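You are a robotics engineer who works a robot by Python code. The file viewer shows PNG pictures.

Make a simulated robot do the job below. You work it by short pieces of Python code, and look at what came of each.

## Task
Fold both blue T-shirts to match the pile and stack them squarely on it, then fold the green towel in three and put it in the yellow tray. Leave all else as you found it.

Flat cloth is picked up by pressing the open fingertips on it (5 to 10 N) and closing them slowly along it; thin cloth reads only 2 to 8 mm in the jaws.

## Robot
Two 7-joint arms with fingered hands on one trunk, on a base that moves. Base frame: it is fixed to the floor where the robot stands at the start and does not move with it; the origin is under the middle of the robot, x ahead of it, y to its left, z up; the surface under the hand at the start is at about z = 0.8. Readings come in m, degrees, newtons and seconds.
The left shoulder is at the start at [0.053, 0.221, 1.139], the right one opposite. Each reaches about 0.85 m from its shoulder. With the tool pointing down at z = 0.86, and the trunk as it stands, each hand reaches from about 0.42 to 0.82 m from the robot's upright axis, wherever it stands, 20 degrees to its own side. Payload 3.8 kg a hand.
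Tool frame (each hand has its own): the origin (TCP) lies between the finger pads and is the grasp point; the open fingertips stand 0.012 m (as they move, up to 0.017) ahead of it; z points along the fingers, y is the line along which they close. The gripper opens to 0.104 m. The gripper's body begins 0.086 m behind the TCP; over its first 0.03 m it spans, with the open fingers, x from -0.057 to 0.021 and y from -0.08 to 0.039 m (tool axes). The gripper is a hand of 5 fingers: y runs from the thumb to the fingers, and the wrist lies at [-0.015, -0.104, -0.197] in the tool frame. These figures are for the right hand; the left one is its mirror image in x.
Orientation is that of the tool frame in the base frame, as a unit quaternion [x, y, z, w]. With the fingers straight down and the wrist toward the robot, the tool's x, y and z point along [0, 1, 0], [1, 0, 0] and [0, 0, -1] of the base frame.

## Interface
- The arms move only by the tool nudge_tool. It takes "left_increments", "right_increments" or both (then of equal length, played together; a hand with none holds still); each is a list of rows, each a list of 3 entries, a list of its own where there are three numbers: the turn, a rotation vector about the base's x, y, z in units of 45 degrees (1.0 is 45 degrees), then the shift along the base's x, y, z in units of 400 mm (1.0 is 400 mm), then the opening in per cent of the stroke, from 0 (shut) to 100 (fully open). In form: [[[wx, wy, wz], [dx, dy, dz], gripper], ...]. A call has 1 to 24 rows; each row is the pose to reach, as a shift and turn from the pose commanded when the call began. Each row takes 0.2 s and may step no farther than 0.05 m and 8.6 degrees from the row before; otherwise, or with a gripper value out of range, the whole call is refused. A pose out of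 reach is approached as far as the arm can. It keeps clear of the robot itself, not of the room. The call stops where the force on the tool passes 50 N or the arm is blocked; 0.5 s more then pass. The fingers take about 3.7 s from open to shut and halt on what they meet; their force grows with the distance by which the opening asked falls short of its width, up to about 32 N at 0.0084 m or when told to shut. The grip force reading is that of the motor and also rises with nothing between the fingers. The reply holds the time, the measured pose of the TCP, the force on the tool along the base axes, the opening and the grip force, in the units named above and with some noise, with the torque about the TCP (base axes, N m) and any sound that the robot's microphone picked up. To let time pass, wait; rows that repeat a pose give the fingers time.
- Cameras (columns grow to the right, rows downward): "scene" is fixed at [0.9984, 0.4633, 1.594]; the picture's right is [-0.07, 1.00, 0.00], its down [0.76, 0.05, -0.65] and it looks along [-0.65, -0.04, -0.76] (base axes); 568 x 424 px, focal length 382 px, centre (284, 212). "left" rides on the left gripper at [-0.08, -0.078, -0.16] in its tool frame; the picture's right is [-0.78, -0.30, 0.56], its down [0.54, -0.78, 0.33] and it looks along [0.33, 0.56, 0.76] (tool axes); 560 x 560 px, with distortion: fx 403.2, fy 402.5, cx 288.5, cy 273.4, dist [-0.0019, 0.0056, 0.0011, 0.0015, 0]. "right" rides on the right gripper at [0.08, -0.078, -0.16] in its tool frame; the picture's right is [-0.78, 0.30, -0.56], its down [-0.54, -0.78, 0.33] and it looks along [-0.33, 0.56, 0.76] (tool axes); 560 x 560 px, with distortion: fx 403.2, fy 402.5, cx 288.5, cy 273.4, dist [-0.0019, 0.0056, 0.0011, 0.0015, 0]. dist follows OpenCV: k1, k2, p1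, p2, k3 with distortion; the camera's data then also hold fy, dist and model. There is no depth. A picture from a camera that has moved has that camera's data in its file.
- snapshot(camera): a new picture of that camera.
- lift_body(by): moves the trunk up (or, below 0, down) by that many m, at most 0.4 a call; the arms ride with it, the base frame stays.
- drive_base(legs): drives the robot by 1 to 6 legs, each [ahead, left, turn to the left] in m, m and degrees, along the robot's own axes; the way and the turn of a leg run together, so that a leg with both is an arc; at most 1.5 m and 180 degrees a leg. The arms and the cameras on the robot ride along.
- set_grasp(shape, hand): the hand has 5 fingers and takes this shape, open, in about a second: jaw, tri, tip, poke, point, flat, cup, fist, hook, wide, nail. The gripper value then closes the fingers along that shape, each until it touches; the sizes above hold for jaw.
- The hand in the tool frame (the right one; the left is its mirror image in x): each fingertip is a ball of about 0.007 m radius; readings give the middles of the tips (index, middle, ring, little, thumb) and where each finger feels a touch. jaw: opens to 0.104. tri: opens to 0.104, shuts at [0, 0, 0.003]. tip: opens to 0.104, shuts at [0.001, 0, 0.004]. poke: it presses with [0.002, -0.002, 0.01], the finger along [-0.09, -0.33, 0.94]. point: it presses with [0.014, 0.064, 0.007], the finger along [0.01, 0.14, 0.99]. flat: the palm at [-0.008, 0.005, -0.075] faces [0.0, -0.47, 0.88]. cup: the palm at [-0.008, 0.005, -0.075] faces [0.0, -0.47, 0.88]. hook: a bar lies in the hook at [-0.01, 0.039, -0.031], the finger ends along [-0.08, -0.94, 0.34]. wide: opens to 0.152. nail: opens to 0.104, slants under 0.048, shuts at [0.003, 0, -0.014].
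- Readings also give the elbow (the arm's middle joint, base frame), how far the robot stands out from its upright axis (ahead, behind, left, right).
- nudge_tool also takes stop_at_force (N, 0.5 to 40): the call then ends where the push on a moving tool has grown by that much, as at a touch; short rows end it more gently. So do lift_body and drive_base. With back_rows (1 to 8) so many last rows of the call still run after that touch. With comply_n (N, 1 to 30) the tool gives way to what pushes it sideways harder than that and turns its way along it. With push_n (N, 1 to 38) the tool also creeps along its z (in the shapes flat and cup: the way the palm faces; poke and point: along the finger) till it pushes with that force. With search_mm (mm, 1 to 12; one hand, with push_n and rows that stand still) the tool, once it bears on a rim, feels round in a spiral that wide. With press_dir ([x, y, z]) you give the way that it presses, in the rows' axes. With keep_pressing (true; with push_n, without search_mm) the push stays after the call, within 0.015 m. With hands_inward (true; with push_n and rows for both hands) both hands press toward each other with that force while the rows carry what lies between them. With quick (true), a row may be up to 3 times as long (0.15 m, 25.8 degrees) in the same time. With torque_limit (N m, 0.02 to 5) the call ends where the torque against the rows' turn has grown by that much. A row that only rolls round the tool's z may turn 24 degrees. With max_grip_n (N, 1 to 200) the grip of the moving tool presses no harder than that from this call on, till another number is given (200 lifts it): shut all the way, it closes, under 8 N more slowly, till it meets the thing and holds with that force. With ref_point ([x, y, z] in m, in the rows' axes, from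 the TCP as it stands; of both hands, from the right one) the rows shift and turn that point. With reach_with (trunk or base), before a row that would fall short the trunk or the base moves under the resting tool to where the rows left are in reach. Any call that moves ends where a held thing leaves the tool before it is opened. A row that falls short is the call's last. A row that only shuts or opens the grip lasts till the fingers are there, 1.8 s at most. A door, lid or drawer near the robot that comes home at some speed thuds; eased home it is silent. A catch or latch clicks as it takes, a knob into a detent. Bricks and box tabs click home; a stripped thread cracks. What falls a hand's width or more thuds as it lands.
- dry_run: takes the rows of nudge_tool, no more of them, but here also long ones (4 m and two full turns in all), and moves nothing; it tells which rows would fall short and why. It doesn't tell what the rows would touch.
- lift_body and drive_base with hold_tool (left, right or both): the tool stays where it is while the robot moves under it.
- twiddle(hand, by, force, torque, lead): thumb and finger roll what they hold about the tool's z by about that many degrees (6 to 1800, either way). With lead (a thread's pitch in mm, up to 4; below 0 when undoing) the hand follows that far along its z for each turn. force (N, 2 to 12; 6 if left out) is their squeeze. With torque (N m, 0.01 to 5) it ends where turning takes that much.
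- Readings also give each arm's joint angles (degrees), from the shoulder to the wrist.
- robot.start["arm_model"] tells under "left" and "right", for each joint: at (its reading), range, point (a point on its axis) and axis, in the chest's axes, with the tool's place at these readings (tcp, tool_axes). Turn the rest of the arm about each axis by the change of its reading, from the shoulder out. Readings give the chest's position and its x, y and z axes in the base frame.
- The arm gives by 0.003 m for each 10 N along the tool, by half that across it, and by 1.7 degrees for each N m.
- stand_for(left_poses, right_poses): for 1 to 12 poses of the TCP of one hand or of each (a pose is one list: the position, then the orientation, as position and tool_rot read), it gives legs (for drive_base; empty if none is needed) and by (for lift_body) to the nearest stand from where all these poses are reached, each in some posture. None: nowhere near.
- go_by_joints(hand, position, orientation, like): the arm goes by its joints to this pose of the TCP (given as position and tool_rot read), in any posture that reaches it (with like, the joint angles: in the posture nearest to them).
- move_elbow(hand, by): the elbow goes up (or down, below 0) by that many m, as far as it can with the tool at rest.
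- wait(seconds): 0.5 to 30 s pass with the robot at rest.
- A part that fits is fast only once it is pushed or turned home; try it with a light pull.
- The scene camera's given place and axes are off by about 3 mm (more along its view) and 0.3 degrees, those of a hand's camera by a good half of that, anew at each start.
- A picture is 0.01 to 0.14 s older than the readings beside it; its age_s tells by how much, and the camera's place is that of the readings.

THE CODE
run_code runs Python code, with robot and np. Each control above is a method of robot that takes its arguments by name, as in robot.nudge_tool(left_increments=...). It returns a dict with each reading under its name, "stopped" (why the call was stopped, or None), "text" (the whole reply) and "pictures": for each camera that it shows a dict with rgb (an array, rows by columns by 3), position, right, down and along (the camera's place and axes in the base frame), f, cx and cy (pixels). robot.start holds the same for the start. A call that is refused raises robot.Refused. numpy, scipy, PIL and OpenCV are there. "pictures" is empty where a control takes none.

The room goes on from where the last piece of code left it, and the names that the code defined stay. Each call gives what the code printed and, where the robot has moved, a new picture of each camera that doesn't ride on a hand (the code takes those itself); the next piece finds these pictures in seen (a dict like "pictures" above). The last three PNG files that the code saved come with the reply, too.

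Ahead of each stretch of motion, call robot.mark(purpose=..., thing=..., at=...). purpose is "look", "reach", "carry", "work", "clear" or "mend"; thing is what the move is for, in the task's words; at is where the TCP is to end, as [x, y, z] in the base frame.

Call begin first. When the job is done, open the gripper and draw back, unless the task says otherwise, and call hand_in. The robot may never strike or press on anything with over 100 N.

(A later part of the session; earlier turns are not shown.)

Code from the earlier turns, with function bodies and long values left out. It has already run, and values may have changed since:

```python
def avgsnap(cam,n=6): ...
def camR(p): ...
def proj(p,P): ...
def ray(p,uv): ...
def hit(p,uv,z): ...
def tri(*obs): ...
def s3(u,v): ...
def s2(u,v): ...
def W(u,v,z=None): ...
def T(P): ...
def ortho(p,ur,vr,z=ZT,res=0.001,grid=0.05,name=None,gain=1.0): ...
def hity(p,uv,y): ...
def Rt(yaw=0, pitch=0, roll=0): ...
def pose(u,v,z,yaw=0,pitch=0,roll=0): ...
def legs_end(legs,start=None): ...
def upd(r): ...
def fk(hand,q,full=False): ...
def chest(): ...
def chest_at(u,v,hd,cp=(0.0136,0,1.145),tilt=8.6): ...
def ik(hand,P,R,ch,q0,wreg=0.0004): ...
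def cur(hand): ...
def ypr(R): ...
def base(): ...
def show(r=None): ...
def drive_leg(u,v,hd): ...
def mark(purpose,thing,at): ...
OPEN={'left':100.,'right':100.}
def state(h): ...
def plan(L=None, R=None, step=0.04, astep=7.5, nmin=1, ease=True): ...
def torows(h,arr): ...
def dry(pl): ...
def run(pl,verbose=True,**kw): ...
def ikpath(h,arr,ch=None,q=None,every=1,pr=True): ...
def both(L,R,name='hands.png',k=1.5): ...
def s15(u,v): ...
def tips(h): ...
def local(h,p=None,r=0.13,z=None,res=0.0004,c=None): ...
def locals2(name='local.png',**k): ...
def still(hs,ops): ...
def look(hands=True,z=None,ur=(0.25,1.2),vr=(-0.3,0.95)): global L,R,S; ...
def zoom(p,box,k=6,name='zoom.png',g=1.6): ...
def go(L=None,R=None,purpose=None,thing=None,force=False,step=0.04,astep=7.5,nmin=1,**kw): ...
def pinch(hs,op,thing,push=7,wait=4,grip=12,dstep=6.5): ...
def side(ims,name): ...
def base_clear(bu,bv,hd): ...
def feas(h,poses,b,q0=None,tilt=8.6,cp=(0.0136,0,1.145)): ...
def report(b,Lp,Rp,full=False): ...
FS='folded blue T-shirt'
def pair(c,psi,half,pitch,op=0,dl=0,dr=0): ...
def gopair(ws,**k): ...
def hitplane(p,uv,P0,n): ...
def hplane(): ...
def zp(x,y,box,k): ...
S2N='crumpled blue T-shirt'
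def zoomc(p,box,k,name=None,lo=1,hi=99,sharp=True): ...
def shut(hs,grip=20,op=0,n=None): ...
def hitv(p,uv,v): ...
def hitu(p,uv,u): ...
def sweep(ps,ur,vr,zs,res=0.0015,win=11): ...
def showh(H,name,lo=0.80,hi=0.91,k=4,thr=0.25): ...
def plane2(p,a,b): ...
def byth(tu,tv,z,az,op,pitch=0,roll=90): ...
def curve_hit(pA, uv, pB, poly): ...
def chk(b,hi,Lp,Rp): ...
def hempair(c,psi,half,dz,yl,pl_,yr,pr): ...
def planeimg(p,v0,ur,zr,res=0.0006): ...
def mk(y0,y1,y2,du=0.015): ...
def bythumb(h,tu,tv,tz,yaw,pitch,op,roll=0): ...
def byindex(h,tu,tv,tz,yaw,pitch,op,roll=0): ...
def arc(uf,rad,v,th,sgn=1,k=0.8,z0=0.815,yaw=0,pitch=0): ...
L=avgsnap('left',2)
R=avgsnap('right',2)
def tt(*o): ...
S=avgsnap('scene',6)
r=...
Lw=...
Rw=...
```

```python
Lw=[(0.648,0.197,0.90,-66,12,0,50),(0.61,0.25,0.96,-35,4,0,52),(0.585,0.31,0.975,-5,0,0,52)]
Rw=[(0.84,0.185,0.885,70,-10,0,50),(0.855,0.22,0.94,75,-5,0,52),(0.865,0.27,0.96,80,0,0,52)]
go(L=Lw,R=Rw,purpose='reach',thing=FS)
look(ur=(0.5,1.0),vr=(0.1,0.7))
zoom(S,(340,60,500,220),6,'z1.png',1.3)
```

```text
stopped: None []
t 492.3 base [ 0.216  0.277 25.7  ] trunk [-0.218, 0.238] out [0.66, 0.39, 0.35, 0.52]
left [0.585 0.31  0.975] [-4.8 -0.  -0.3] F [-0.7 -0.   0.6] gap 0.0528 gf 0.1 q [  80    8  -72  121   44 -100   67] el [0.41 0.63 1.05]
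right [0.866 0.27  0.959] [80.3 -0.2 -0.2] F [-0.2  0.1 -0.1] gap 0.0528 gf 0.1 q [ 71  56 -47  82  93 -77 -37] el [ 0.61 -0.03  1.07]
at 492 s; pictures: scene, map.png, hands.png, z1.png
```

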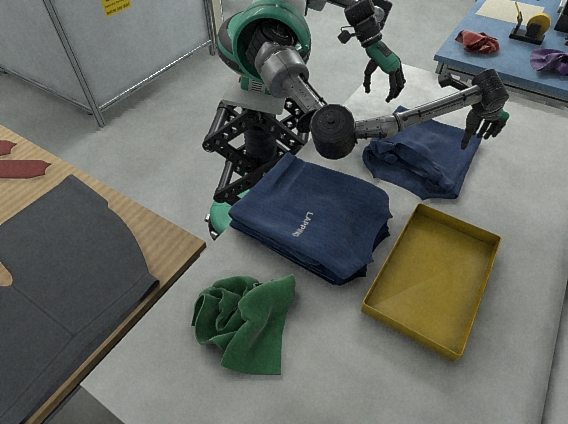

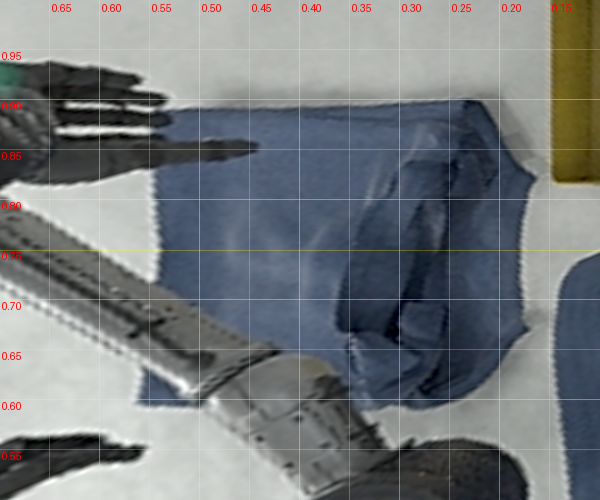

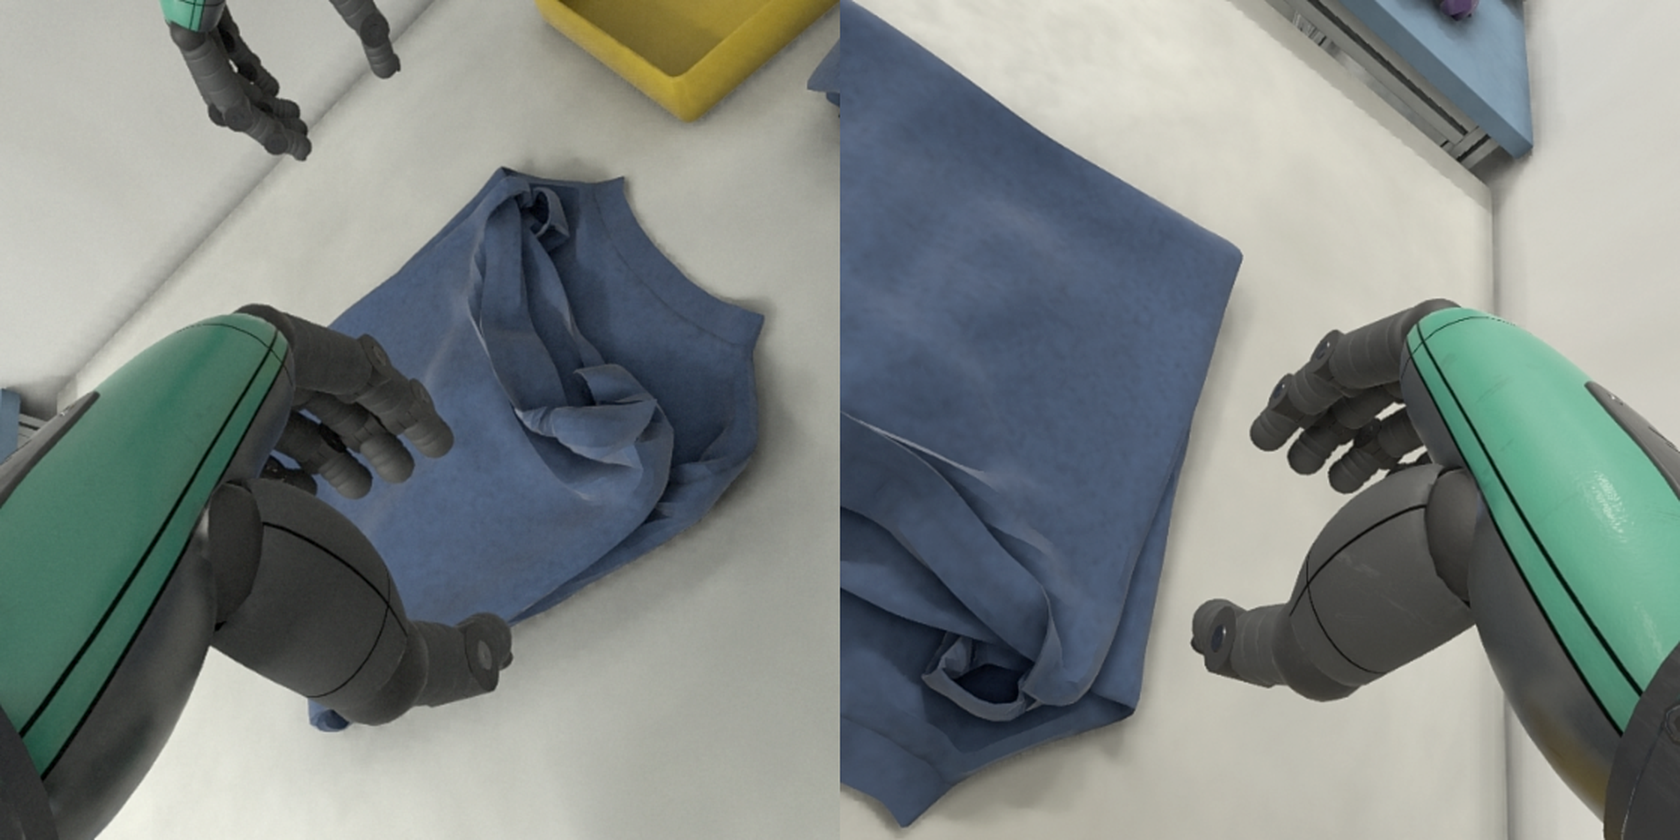

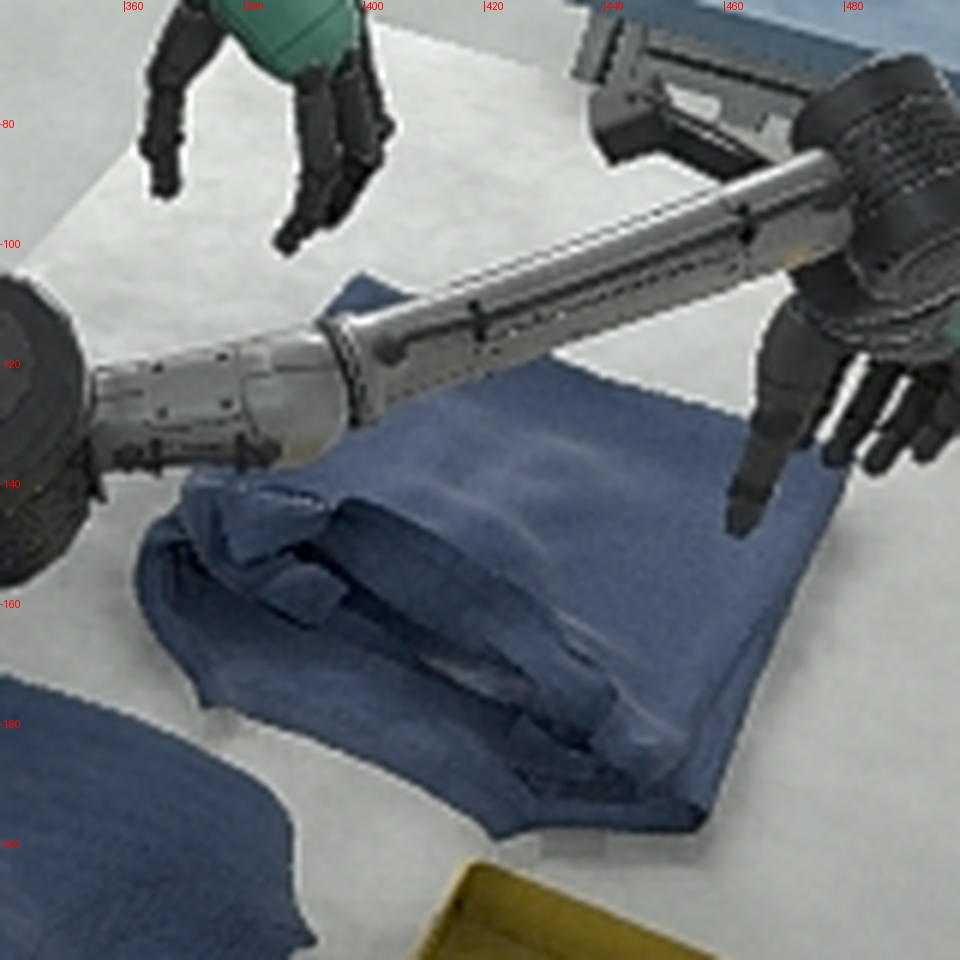

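```python
zoomc(L,(290,100,520,360),4,'z2.png')
zoomc(S,(355,125,465,200),9,'z1.png')
for a,b in [((346,274),(396,143)),((352,281),(394.5,145)),((383,248),(390,164))]:
    p,e=tri((L,a),(S,b)); print(T(p).round(3),np.round(e,4))
poly=[(397,142.5),(403,144),(410,148),(418,154),(426,161),(434,167),(441,174)]
for uv in [(335,258),(322,230),(319,200),(319,180)]:
    try: print(uv,curve_hit(L,uv,S,poly))
    except Exception as e: print(e)
```

```text
[0.68  0.297 0.85 ] [0.0007 0.0007]
[0.677 0.298 0.841] [0.0006 0.0006]
[0.696 0.258 0.808] [0.0099 0.0099]
(335, 258) (array([0.07657974, 0.75482763, 0.85449583]), np.float64(0.053630898676319746))
(322, 230) (array([0.09727844, 0.78947023, 0.84576155]), np.float64(0.027928528872885657))
(319, 200) (array([0.12586076, 0.81663073, 0.83925652]), np.float64(0.020777263764439162))
(319, 180) (array([0.14513009, 0.82824738, 0.84090007]), np.float64(0.01957324864668241))
at 492 s; pictures: z2.png, z1.png
```

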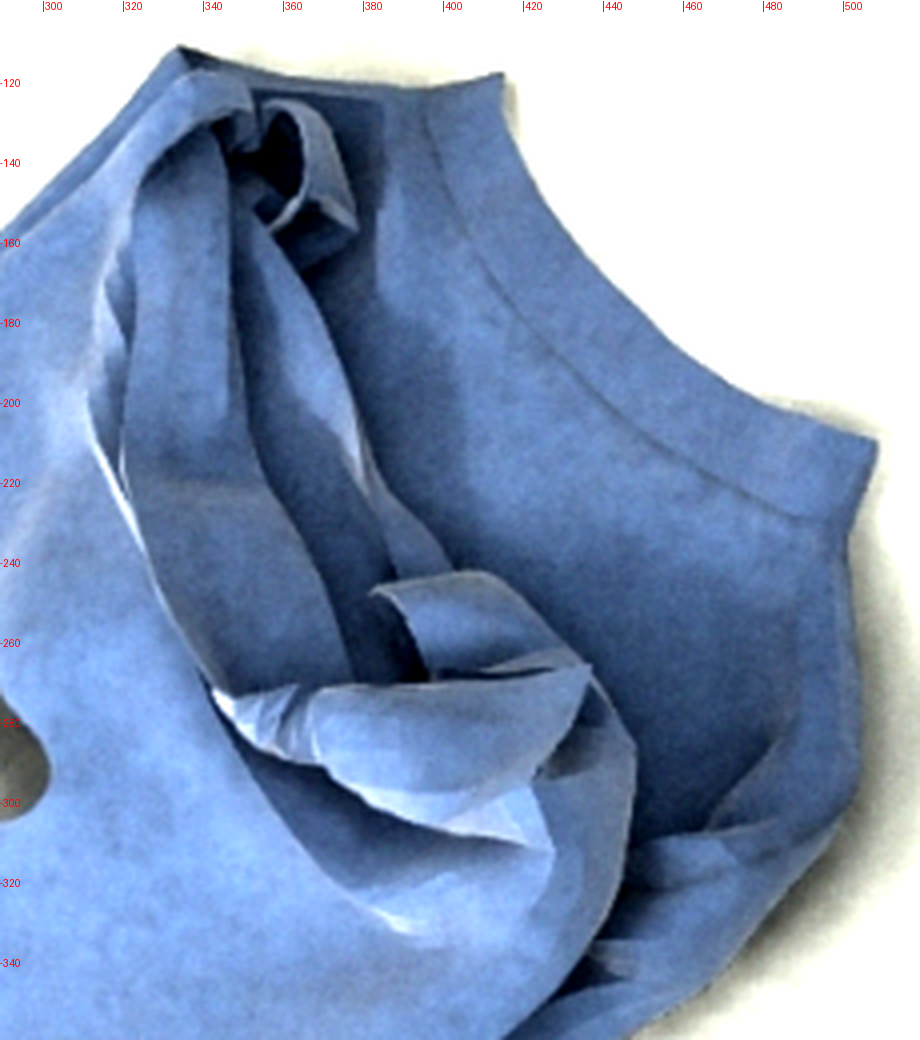

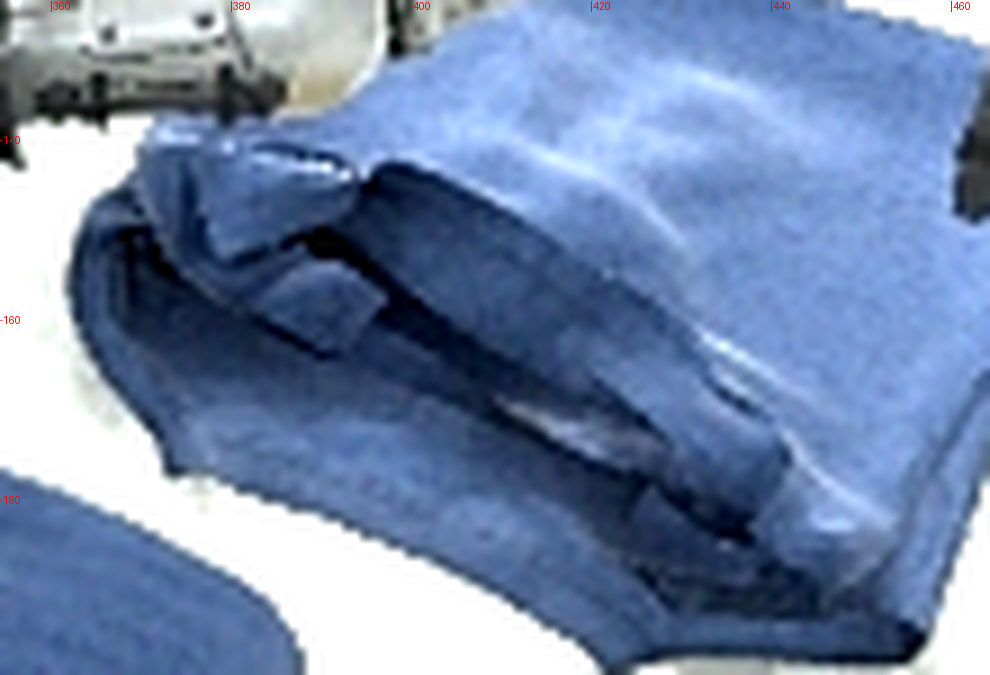

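```python
Lw=[(0.57,0.45,0.975,15,0,0,52),(0.56,0.56,0.96,30,0,0,52)]
Rw=[byindex('right',0.78,0.335,0.925,72,-6,52),byindex('right',0.695,0.335,0.875,65,-12,52),byindex('right',0.688,0.328,0.849,65,-12,52)]
go(L=Lw,R=Rw,purpose='reach',thing=S2N)
print(tips('right').round(3))
look(ur=(0.5,1.0),vr=(0.1,0.7))
```

```text
Traceback (most recent call last):
  File "code174", line 3, in <module>
    go(L=Lw,R=Rw,purpose='reach',thing=S2N)
    ~~^^^^^^^^^^^^^^^^^^^^^^^^^^^^^^^^^^^^^
  File "code19", line 3, in go
    pl=plan(L=L,R=R,step=step,astep=astep,nmin=nmin);d=dry(pl)
  File "code8", line 13, in plan
    d=np.maximum(np.max([seg(a) for a in wp.values()],0),1e-3);s=np.r_[0,np.cumsum(d)]
                 ~~~~~~^^^^^^^^^^^^^^^^^^^^^^^^^^^^^^^^^
ValueError: setting an array element with a sequence. The requested array has an inhomogeneous shape after 1 dimensions. The detected shape was (2,) + inhomogeneous part.
at 492 s; pictures: none, as the robot has not moved
```

```python
Lw=[(0.57,0.45,0.975,15,0,0,52),(0.56,0.55,0.96,28,0,0,52),(0.56,0.56,0.96,30,0,0,52)]
go(L=Lw,R=Rw,purpose='reach',thing=S2N)
print(tips('right').round(3))
look(ur=(0.5,1.0),vr=(0.1,0.7))
```

```text
stopped: None []
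t 494.3 base [ 0.216  0.277 25.7  ] trunk [-0.218, 0.238] out [0.5, 0.39, 0.48, 0.55]
left [0.56  0.559 0.96 ] [29.9 -0.  -0.1] F [-0.6  0.   0.7] gap 0.0528 gf 0.0 q [  76   48  -64  134   48 -101   77] el [0.26 0.77 1.07]
right [0.679 0.296 0.86 ] [ 64.7 -11.9  -0.3] F [0.  0.  0.1] gap 0.0528 gf 0.1 q [ 58  66 -57 125  68 -70  15] el [ 0.57 -0.08  1.06]
[[0.688 0.328 0.849]
 [0.703 0.32  0.85 ]
 [0.719 0.314 0.853]
 [0.734 0.312 0.866]
 [0.666 0.265 0.864]]
at 494 s; pictures: scene, map.png, hands.png
```

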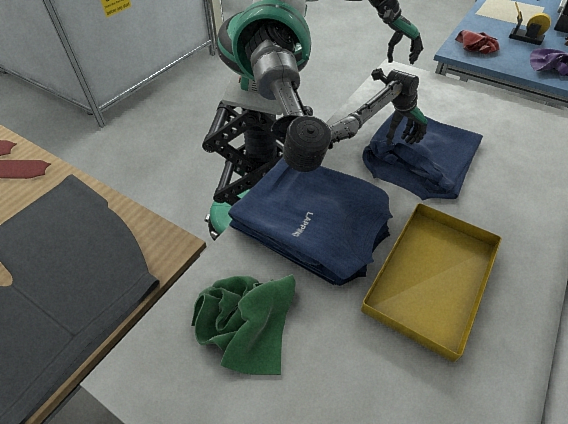

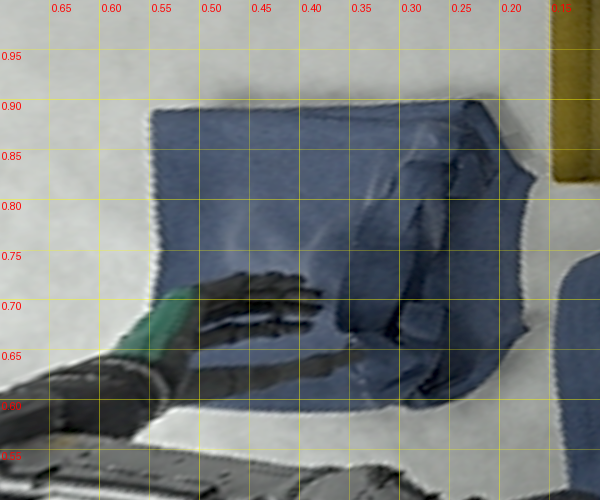

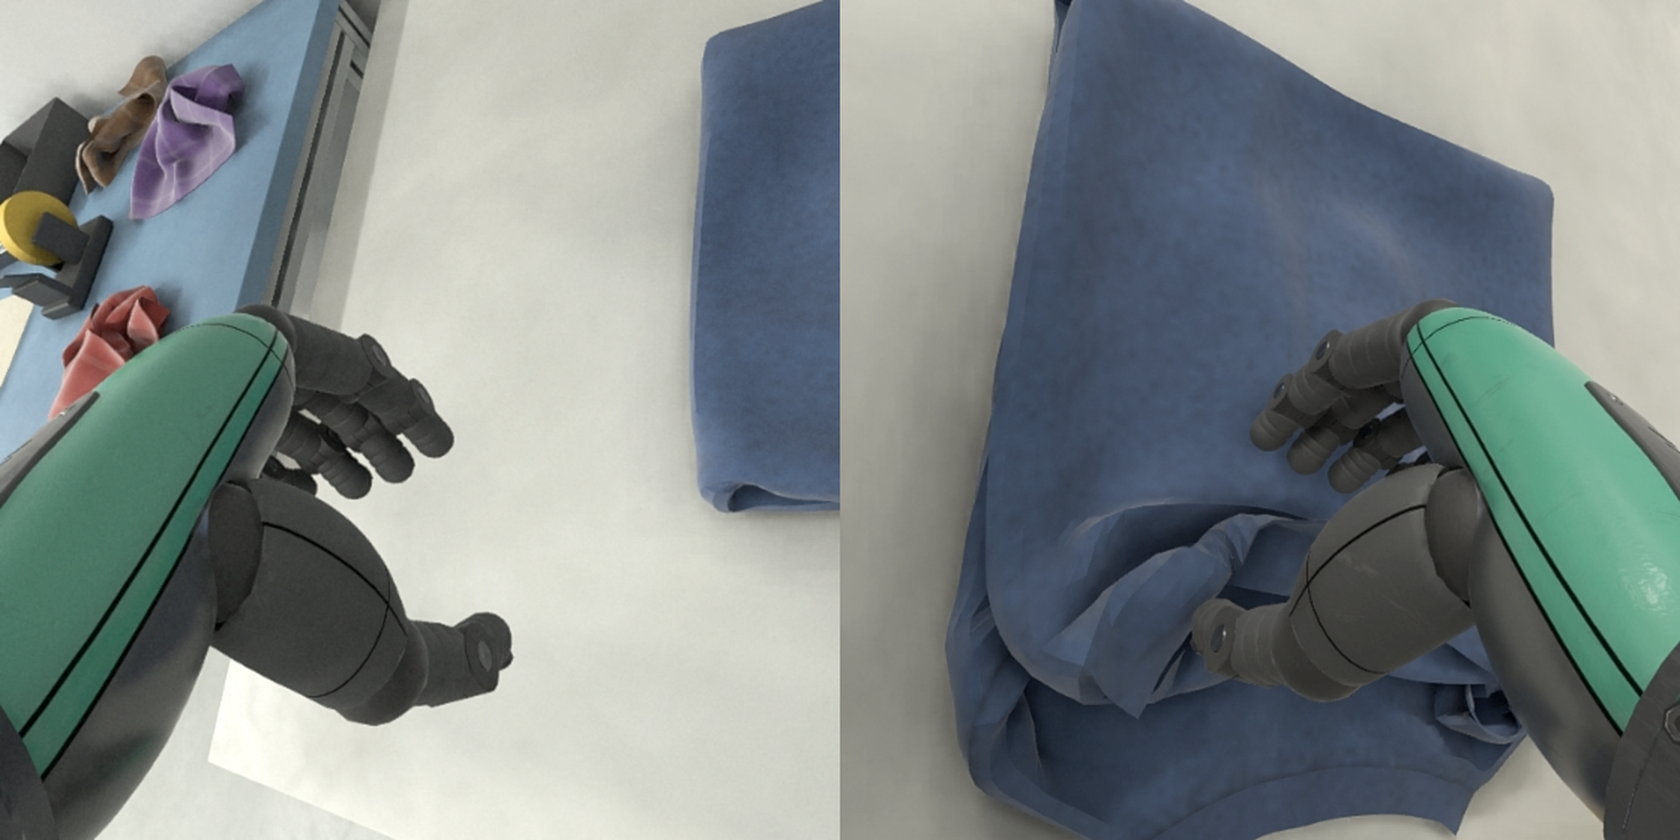

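```python
Rw=[byindex('right',0.684,0.318,0.841,65,-13,52),byindex('right',0.668,0.275,0.842,65,-14,52),byindex('right',0.652,0.218,0.838,65,-14,52)]
go(R=Rw,purpose='work',thing=S2N,step=0.012)
print(tips('right').round(3))
look(ur=(0.5,1.0),vr=(0.1,0.7))
zoomc(S,(355,110,485,205),8,'z1.png')
```

```text
stopped: None []
t 496.8 base [ 0.216  0.277 25.7  ] trunk [-0.218, 0.238] out [0.5, 0.39, 0.48, 0.58]
left [0.56  0.559 0.96 ] [29.9 -0.   0. ] F [-0.8 -0.1  0.4] gap 0.0528 gf 0.0 q [  76   48  -64  134   47 -101   77] el [0.26 0.77 1.07]
right [0.644 0.187 0.85 ] [ 65.3 -13.8   0.3] F [-0.3  0.3 -0.1] gap 0.053 gf 0.0 q [ 49  94 -57 136  79 -53   5] el [ 0.5  -0.16  1.15]
[[0.651 0.219 0.838]
 [0.667 0.211 0.838]
 [0.683 0.205 0.841]
 [0.699 0.203 0.854]
 [0.63  0.156 0.855]]
at 497 s; pictures: scene, map.png, hands.png, z1.png
```

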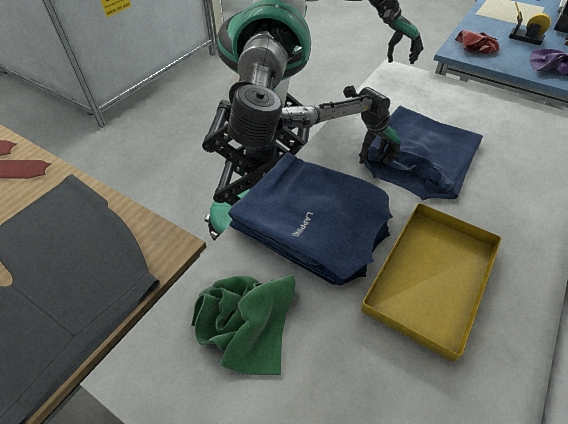

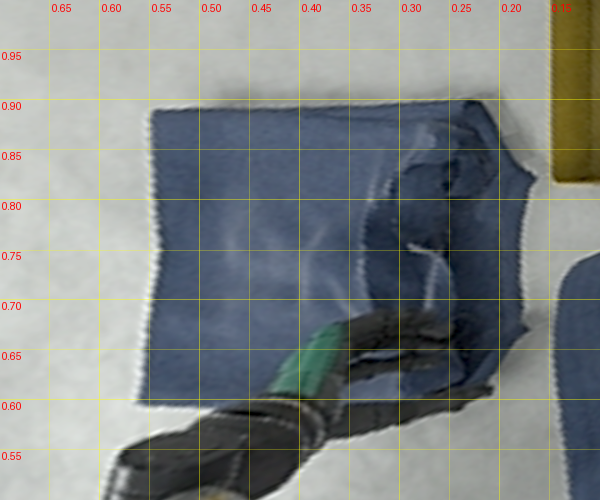

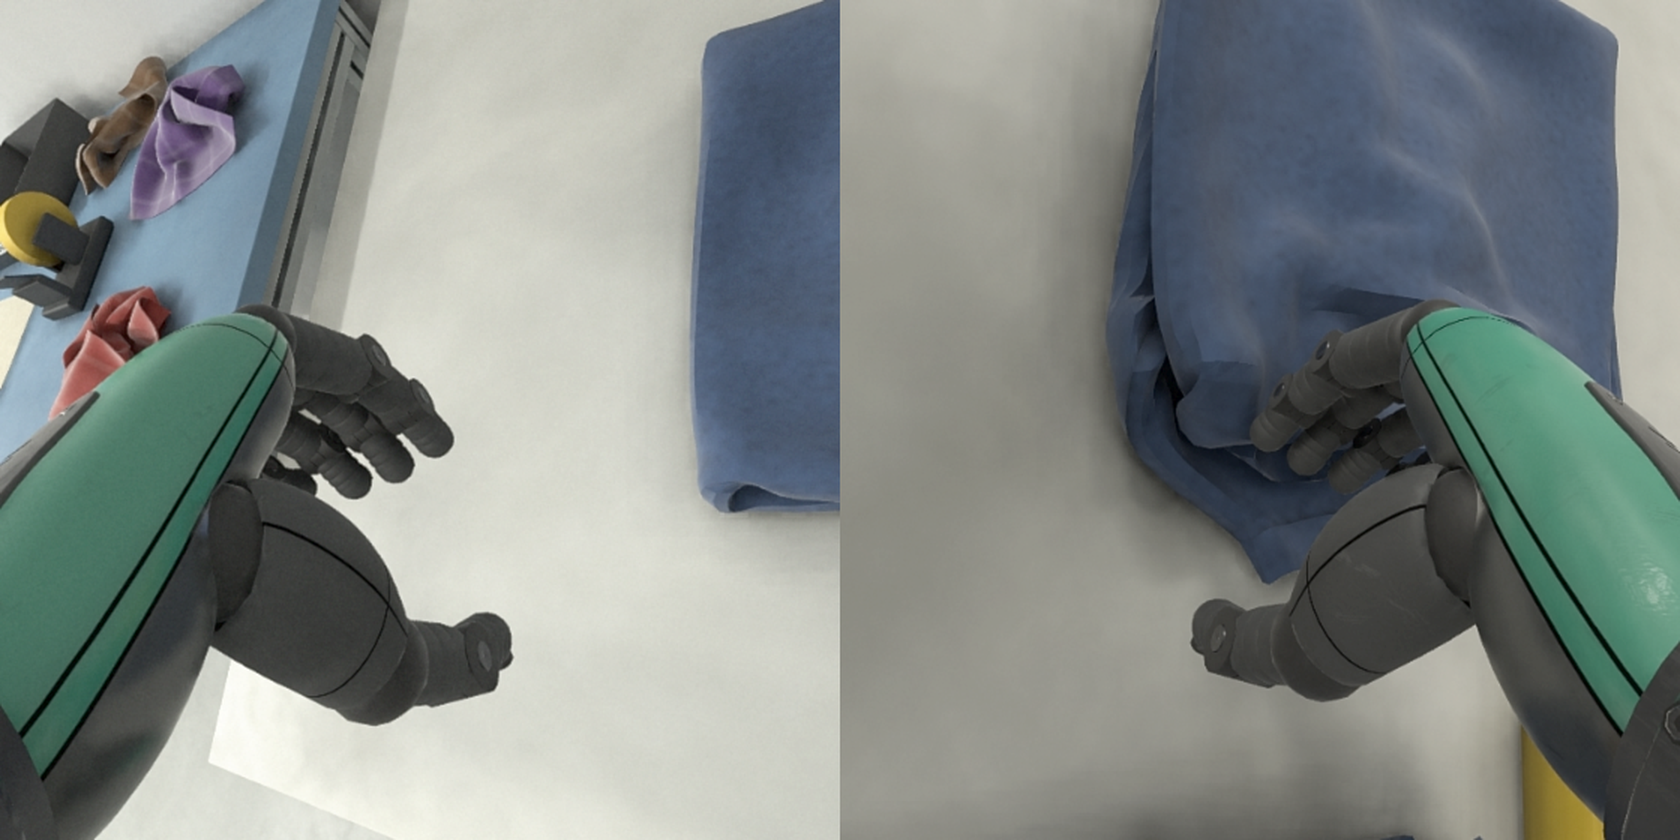

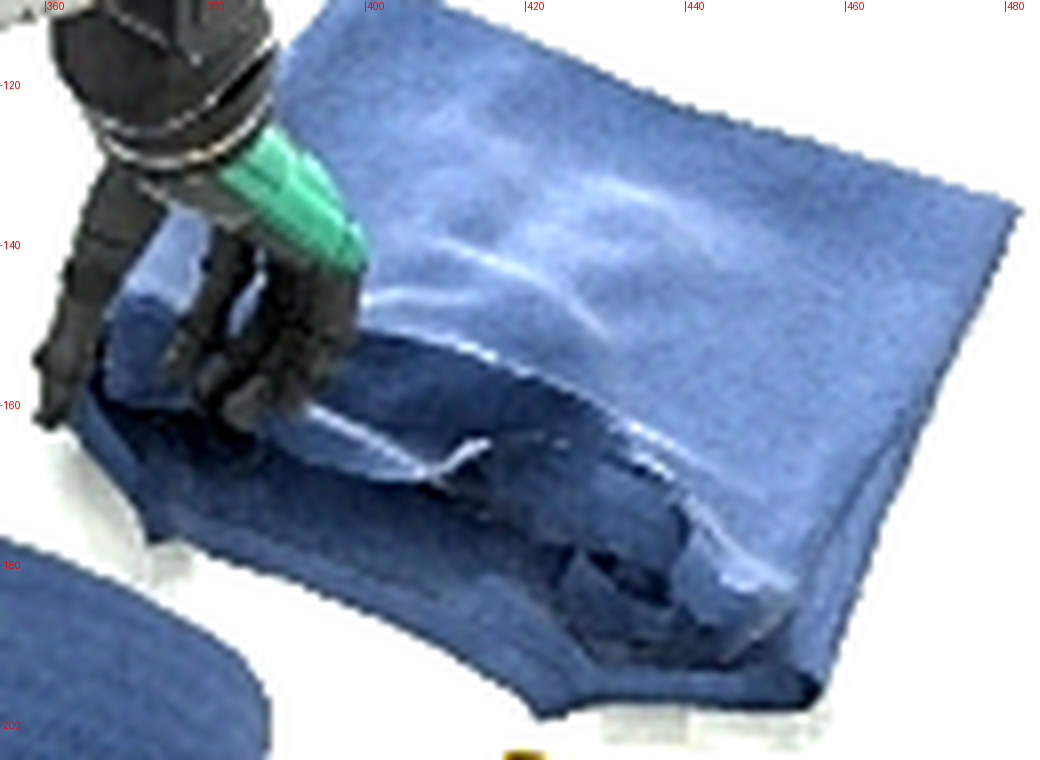

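```python
Rw=[byindex('right',0.655,0.215,0.868,66,-13,52),byindex('right',0.72,0.275,0.895,72,-12,52),byindex('right',0.768,0.312,0.868,78,-12,52),byindex('right',0.772,0.308,0.839,78,-13,52)]
go(R=Rw,purpose='reach',thing=S2N,step=0.03)
Rw=[byindex('right',0.772,0.27,0.838,78,-14,52),byindex('right',0.772,0.212,0.830,78,-14,52)]
go(R=Rw,purpose='work',thing=S2N,step=0.013)
look(ur=(0.5,1.0),vr=(0.1,0.7))
zoomc(S,(355,110,485,205),8,'z1.png')
```

```text
stopped: None []
t 499.2 base [ 0.216  0.277 25.7  ] trunk [-0.218, 0.238] out [0.58, 0.39, 0.48, 0.54]
left [0.56  0.559 0.96 ] [29.8  0.1 -0. ] F [-0.8 -0.1  0.6] gap 0.0528 gf 0.0 q [  76   48  -65  134   47 -100   77] el [0.26 0.77 1.07]
right [0.771 0.275 0.85 ] [ 77.7 -13.   -0.1] F [-0.2  0.1  0.1] gap 0.053 gf 0.0 q [ 60  60 -55 102  80 -71 -18] el [ 0.59 -0.06  1.05]
stopped: None []
t 501.4 base [ 0.216  0.277 25.7  ] trunk [-0.218, 0.238] out [0.54, 0.39, 0.48, 0.57]
left [0.56 0.56 0.96] [29.9 -0.   0. ] F [-0.7 -0.   0.6] gap 0.0528 gf 0.1 q [  76   48  -65  134   47 -100   77] el [0.26 0.77 1.07]
right [0.772 0.179 0.842] [ 77.7 -13.9  -0. ] F [-0.1  0.8  0. ] gap 0.0532 gf 0.1 q [ 53  76 -52 105  89 -66 -29] el [ 0.55 -0.12  1.08]
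at 501 s; pictures: scene, map.png, hands.png, z1.png
```

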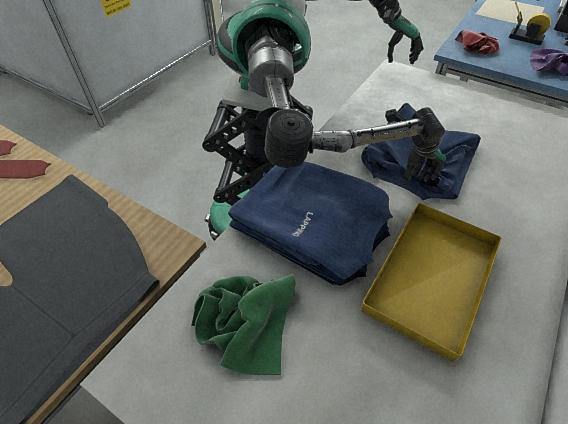

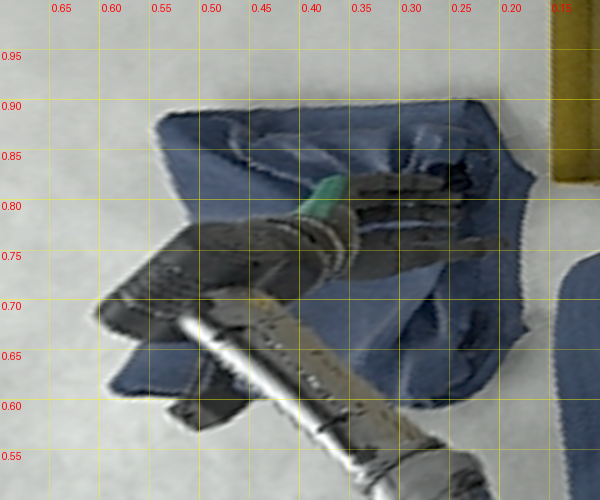

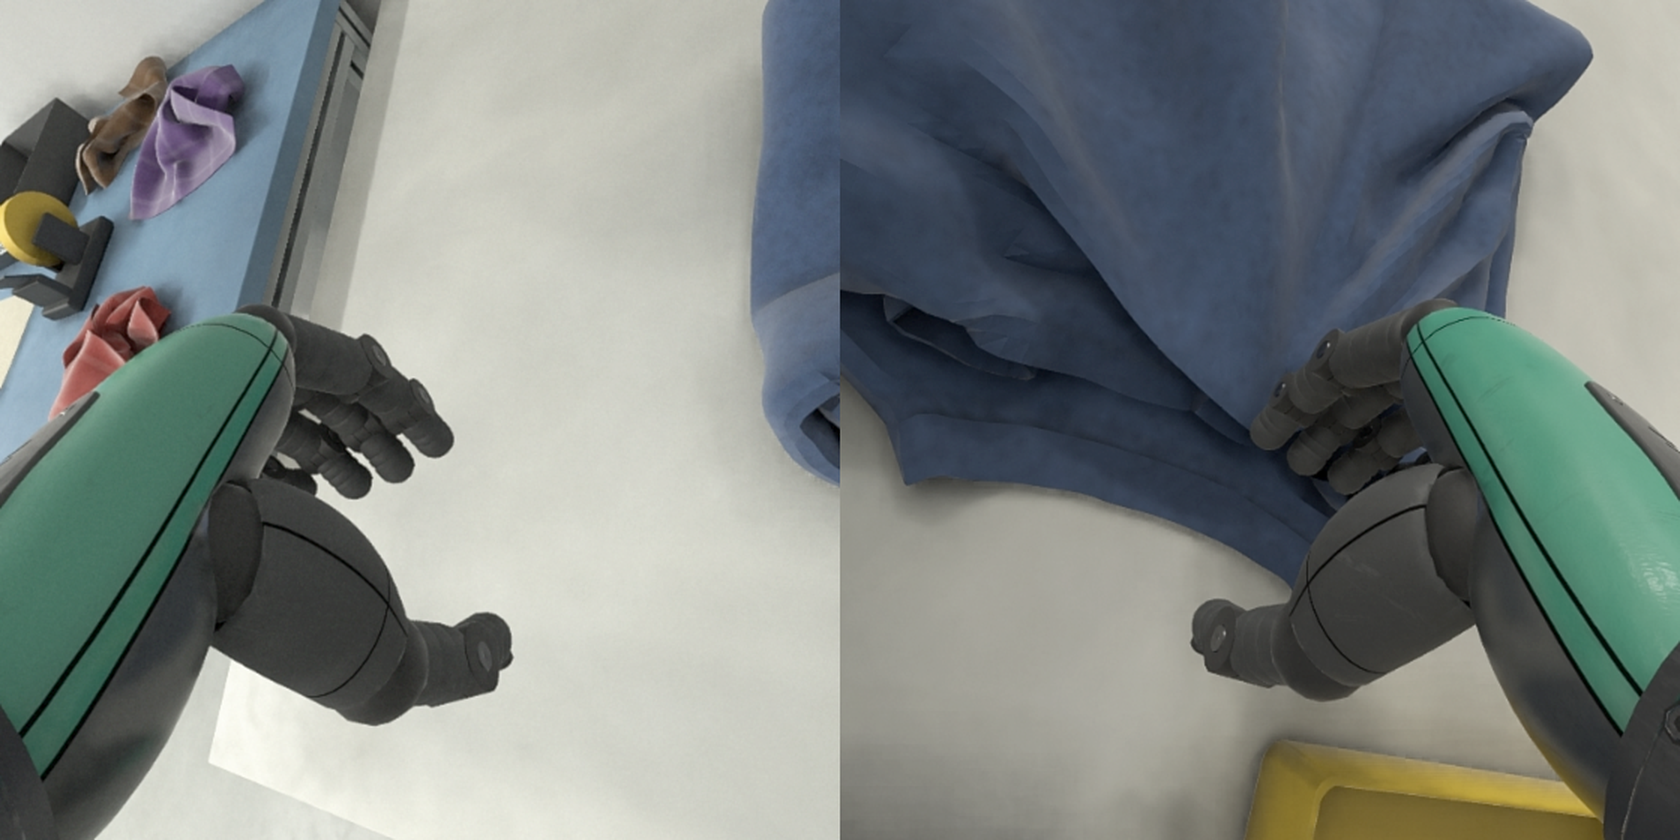

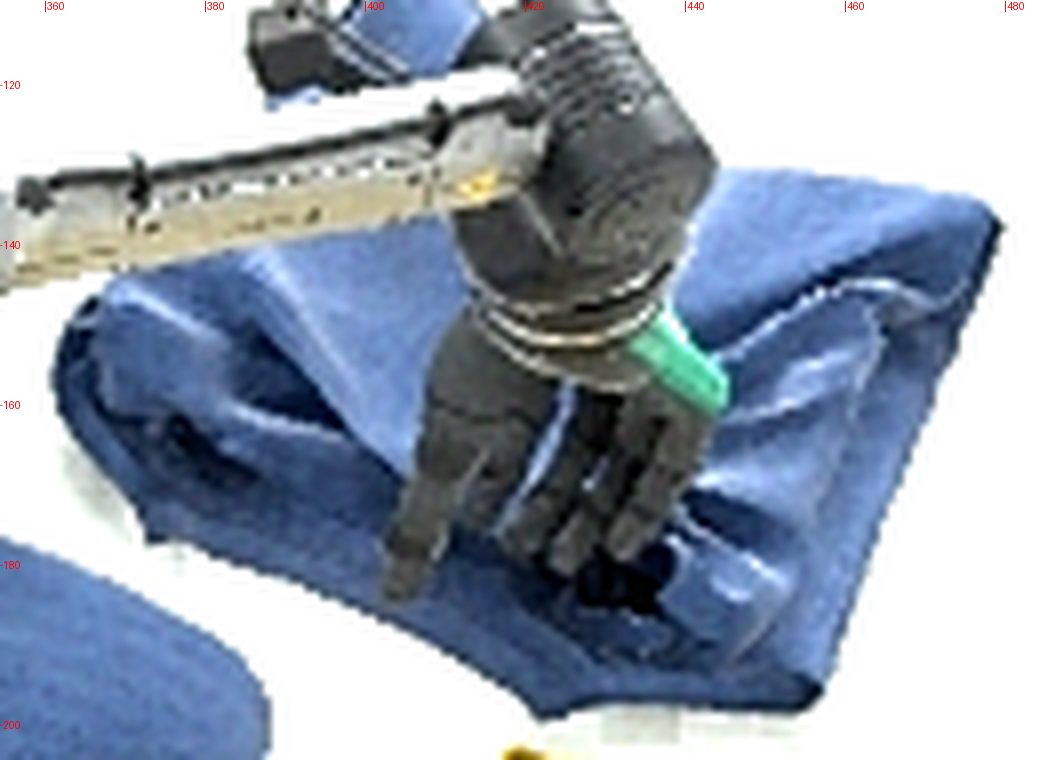

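```python
Rw=[byindex('right',0.772,0.27,0.835,78,-14,52),byindex('right',0.772,0.305,0.837,78,-13,52)]
go(R=Rw,purpose='mend',thing=S2N,step=0.011)
look(ur=(0.5,1.0),vr=(0.1,0.7))
zoomc(S,(355,100,485,205),8,'z1.png')
```

```text
stopped: None []
t 503.9 base [ 0.216  0.277 25.7  ] trunk [-0.218, 0.238] out [0.58, 0.39, 0.48, 0.54]
left [0.56 0.56 0.96] [29.9 -0.   0. ] F [-0.8 -0.1  0.7] gap 0.0528 gf 0.0 q [  76   48  -65  134   47 -100   77] el [0.26 0.77 1.07]
right [0.771 0.272 0.849] [ 78.3 -13.3   0.2] F [-0.   0.1 -0.2] gap 0.0532 gf 0.1 q [ 61  61 -56 102  80 -71 -19] el [ 0.59 -0.06  1.05]
at 504 s; pictures: scene, map.png, hands.png, z1.png
```

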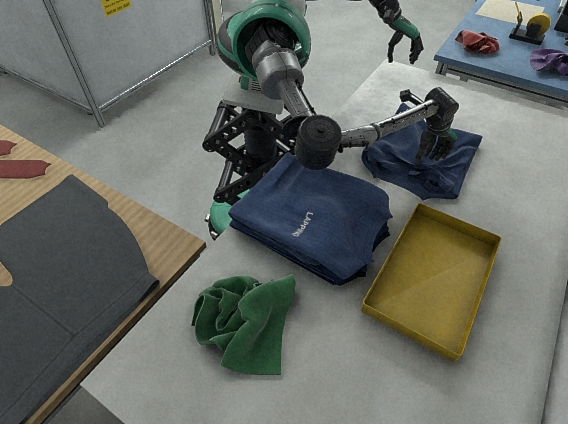

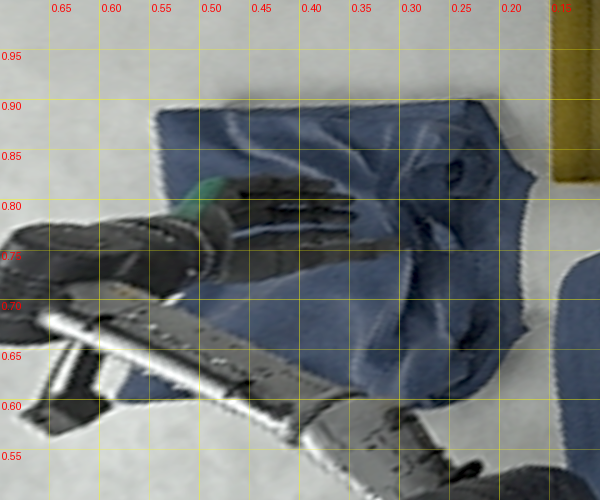

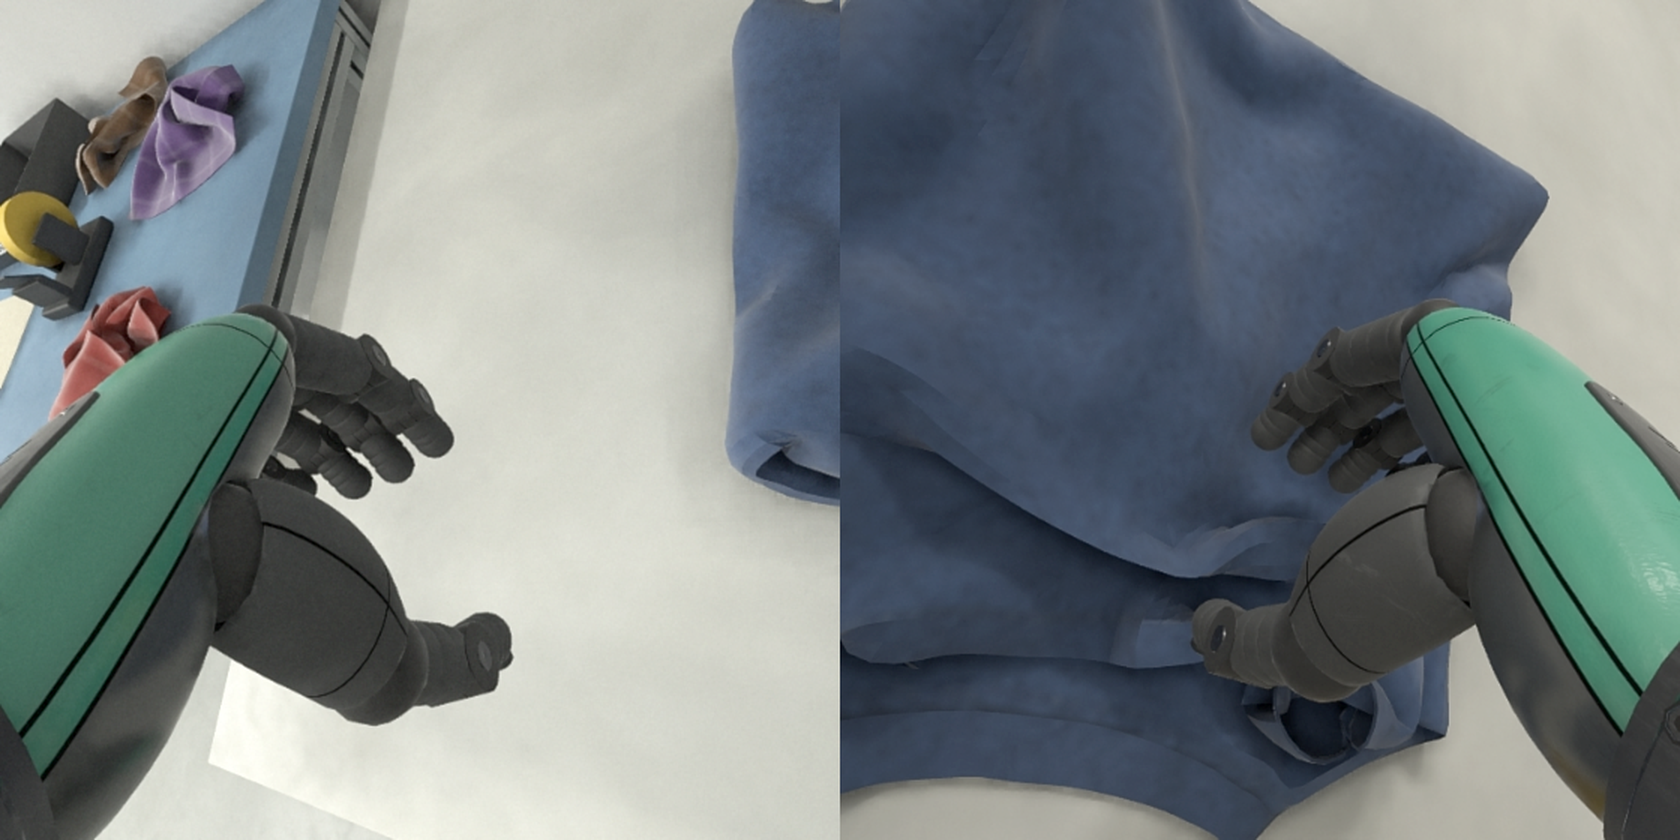

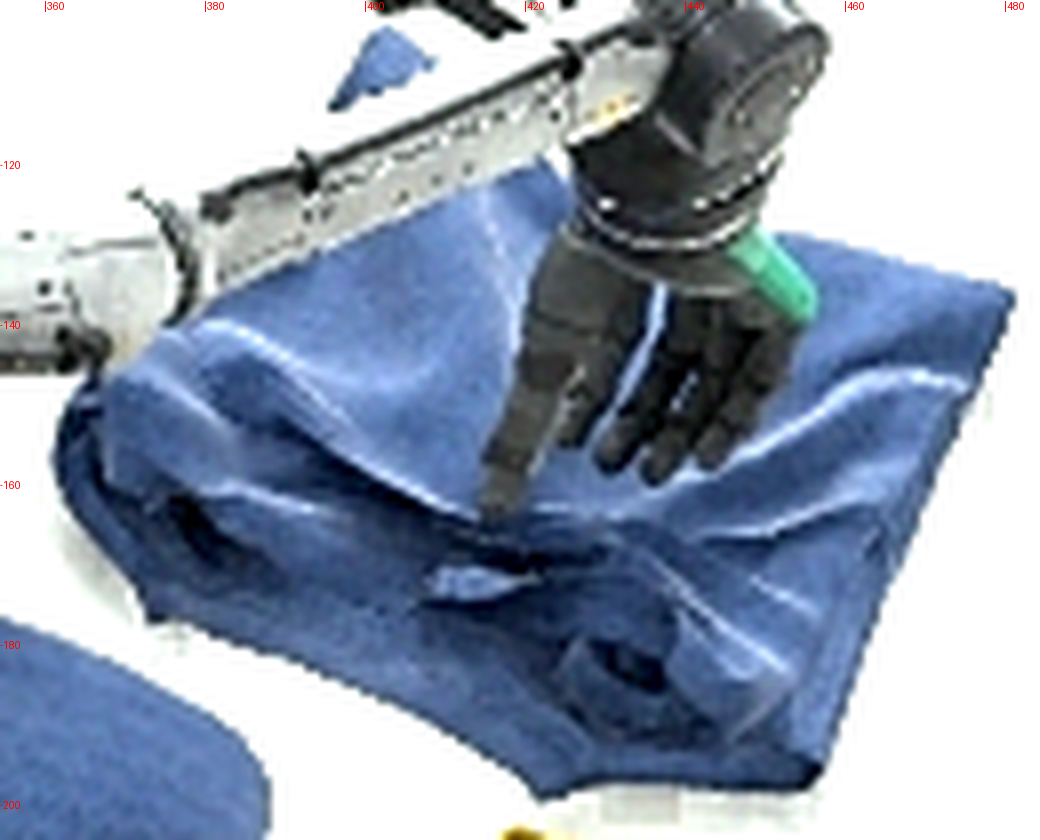

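```python
for b in [(0.166,0.41,40),(0.166,0.41,55),(0.19,0.33,45),(0.2,0.28,45),(0.2,0.28,60),(0.17,0.3,55),(0.18,0.22,50)]:
    chk(b,0,[(0.645,0.49,0.821,74,-7,0),(0.645,0.45,1.02,74,0,0)],[(0.848,0.49,0.821,90,-7,0),(0.848,0.45,1.02,90,0,0)])
```

```text
(0.166, 0.41, 40) (0.2, 0.069)
    l [ 0.64  0.49  0.82 74.   -7.    0.  ] e40 m3 [ 78 -20 -90  68  43 -98 120] [0.34 0.67 1.05]
    l [ 0.64  0.45  1.02 74.    0.    0.  ] e76 m3 [117 -20 -90  76  78 -99 126] [0.34 0.68 1.22]
    r [ 0.85  0.49  0.82 90.   -7.    0.  ] e0 m47 [ 60  57 -50  70  91 -68 -49] [0.61 0.19 1.04]
    r [ 0.85  0.45  1.02 90.    0.    0.  ] e0 m29 [ 73  66 -41  76 100 -86 -43] [0.62 0.16 1.1 ]
(0.166, 0.41, 55) (0.237, 0.069)
    l [ 0.64  0.49  0.82 74.   -7.    0.  ] e108 m3 [ 70 -20 -90  79  33 -89 114] [0.25 0.7  1.01]
    l [ 0.64  0.45  1.02 74.    0.    0.  ] e143 m3 [123 -20 -90  86  81 -81 124] [0.26 0.7  1.25]
    r [ 0.85  0.49  0.82 90.   -7.    0.  ] e0 m50 [ 52  88 -60  83 114 -52 -52] [0.64 0.19 1.12]
    r [ 0.85  0.45  1.02 90.    0.    0.  ] e0 m40 [ 62 102 -48  87 124 -71 -50] [0.6  0.14 1.18]
(0.19, 0.33, 45) (0.252, 0.043)
    l [ 0.64  0.49  0.82 74.   -7.    0.  ] e3 m3 [  79  -20  -90   65   43 -100  112] [0.34 0.61 1.05]
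    l [ 0.64  0.45  1.02 74.    0.    0.  ] e34 m3 [ 116  -20  -90   75   75 -103  119] [0.34 0.61 1.22]
    r [ 0.85  0.49  0.82 90.   -7.    0.  ] e0 m50 [ 60  57 -51  74  87 -65 -38] [0.66 0.16 1.04]
    r [ 0.85  0.45  1.02 90.    0.    0.  ] e0 m34 [ 72  67 -42  83  98 -81 -34] [0.66 0.11 1.1 ]
(0.2, 0.28, 45) (0.286, 0.033)
    l [ 0.64  0.49  0.82 74.   -7.    0.  ] e0 m10 [  72  -13  -81   70   31 -103  104] [0.32 0.58 1.02]
    l [ 0.64  0.45  1.02 74.    0.    0.  ] e0 m3 [ 108  -20  -84   71   63 -112  112] [0.36 0.57 1.18]
    r [ 0.85  0.49  0.82 90.   -7.    0.  ] e0 m49 [ 64  49 -53  70  83 -66 -35] [0.67 0.14 1.04]
    r [ 0.85  0.45  1.02 90.    0.    0.  ] e0 m34 [ 76  60 -44  81  93 -81 -29] [0.68 0.1  1.1 ]
(0.2, 0.28, 60) (0.315, 0.037)
    l [ 0.64  0.49  0.82 74.   -7.    0.  ] e44 m3 [ 76 -20 -90  71  38 -90 104] [0.27 0.58 1.04]
    l [ 0.64  0.45  1.02 74.    0.    0.  ] e67 m3 [118 -20 -90  81  75 -90 113] [0.27 0.59 1.23]
    r [ 0.85  0.49  0.82 90.   -7.    0.  ] e0 m59 [ 40  76 -39  85  94 -56 -32] [0.69 0.13 1.08]
    r [ 0.85  0.45  1.02 90.    0.    0.  ] e0 m48 [ 50  95 -33  93 113 -67 -32] [0.68 0.08 1.16]
(0.17, 0.3, 55) (0.31, 0.065)
    l [ 0.64  0.49  0.82 74.   -7.    0.  ] e52 m3 [ 78 -20 -90  67  40 -89 106] [0.27 0.6  1.04]
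    l [ 0.64  0.45  1.02 74.    0.    0.  ] e76 m3 [117 -20 -90  77  73 -91 114] [0.27 0.6  1.22]
    r [ 0.85  0.49  0.82 90.   -7.    0.  ] e0 m54 [ 54  68 -48  74  94 -61 -39] [0.66 0.15 1.06]
    r [ 0.85  0.45  1.02 90.    0.    0.  ] e0 m38 [ 65  80 -38  83 103 -77 -35] [0.65 0.11 1.12]
(0.18, 0.22, 50) (0.298, 0.053)
    l [ 0.64  0.49  0.82 74.   -7.    0.  ] e0 m5 [ 75 -18 -80  56  32 -94  95] [0.29 0.52 1.04]
    l [ 0.64  0.45  1.02 74.    0.    0.  ] e7 m3 [ 112  -20  -90   64   68 -101  104] [0.31 0.52 1.2 ]
    r [ 0.85  0.49  0.82 90.   -7.    0.  ] e0 m38 [ 68  45 -53  58  83 -66 -38] [0.66 0.15 1.04]
    r [ 0.85  0.45  1.02 90.    0.    0.  ] e0 m34 [ 79  57 -46  72  89 -81 -30] [0.67 0.1  1.1 ]
at 504 s; pictures: none, as the robot has not moved
```

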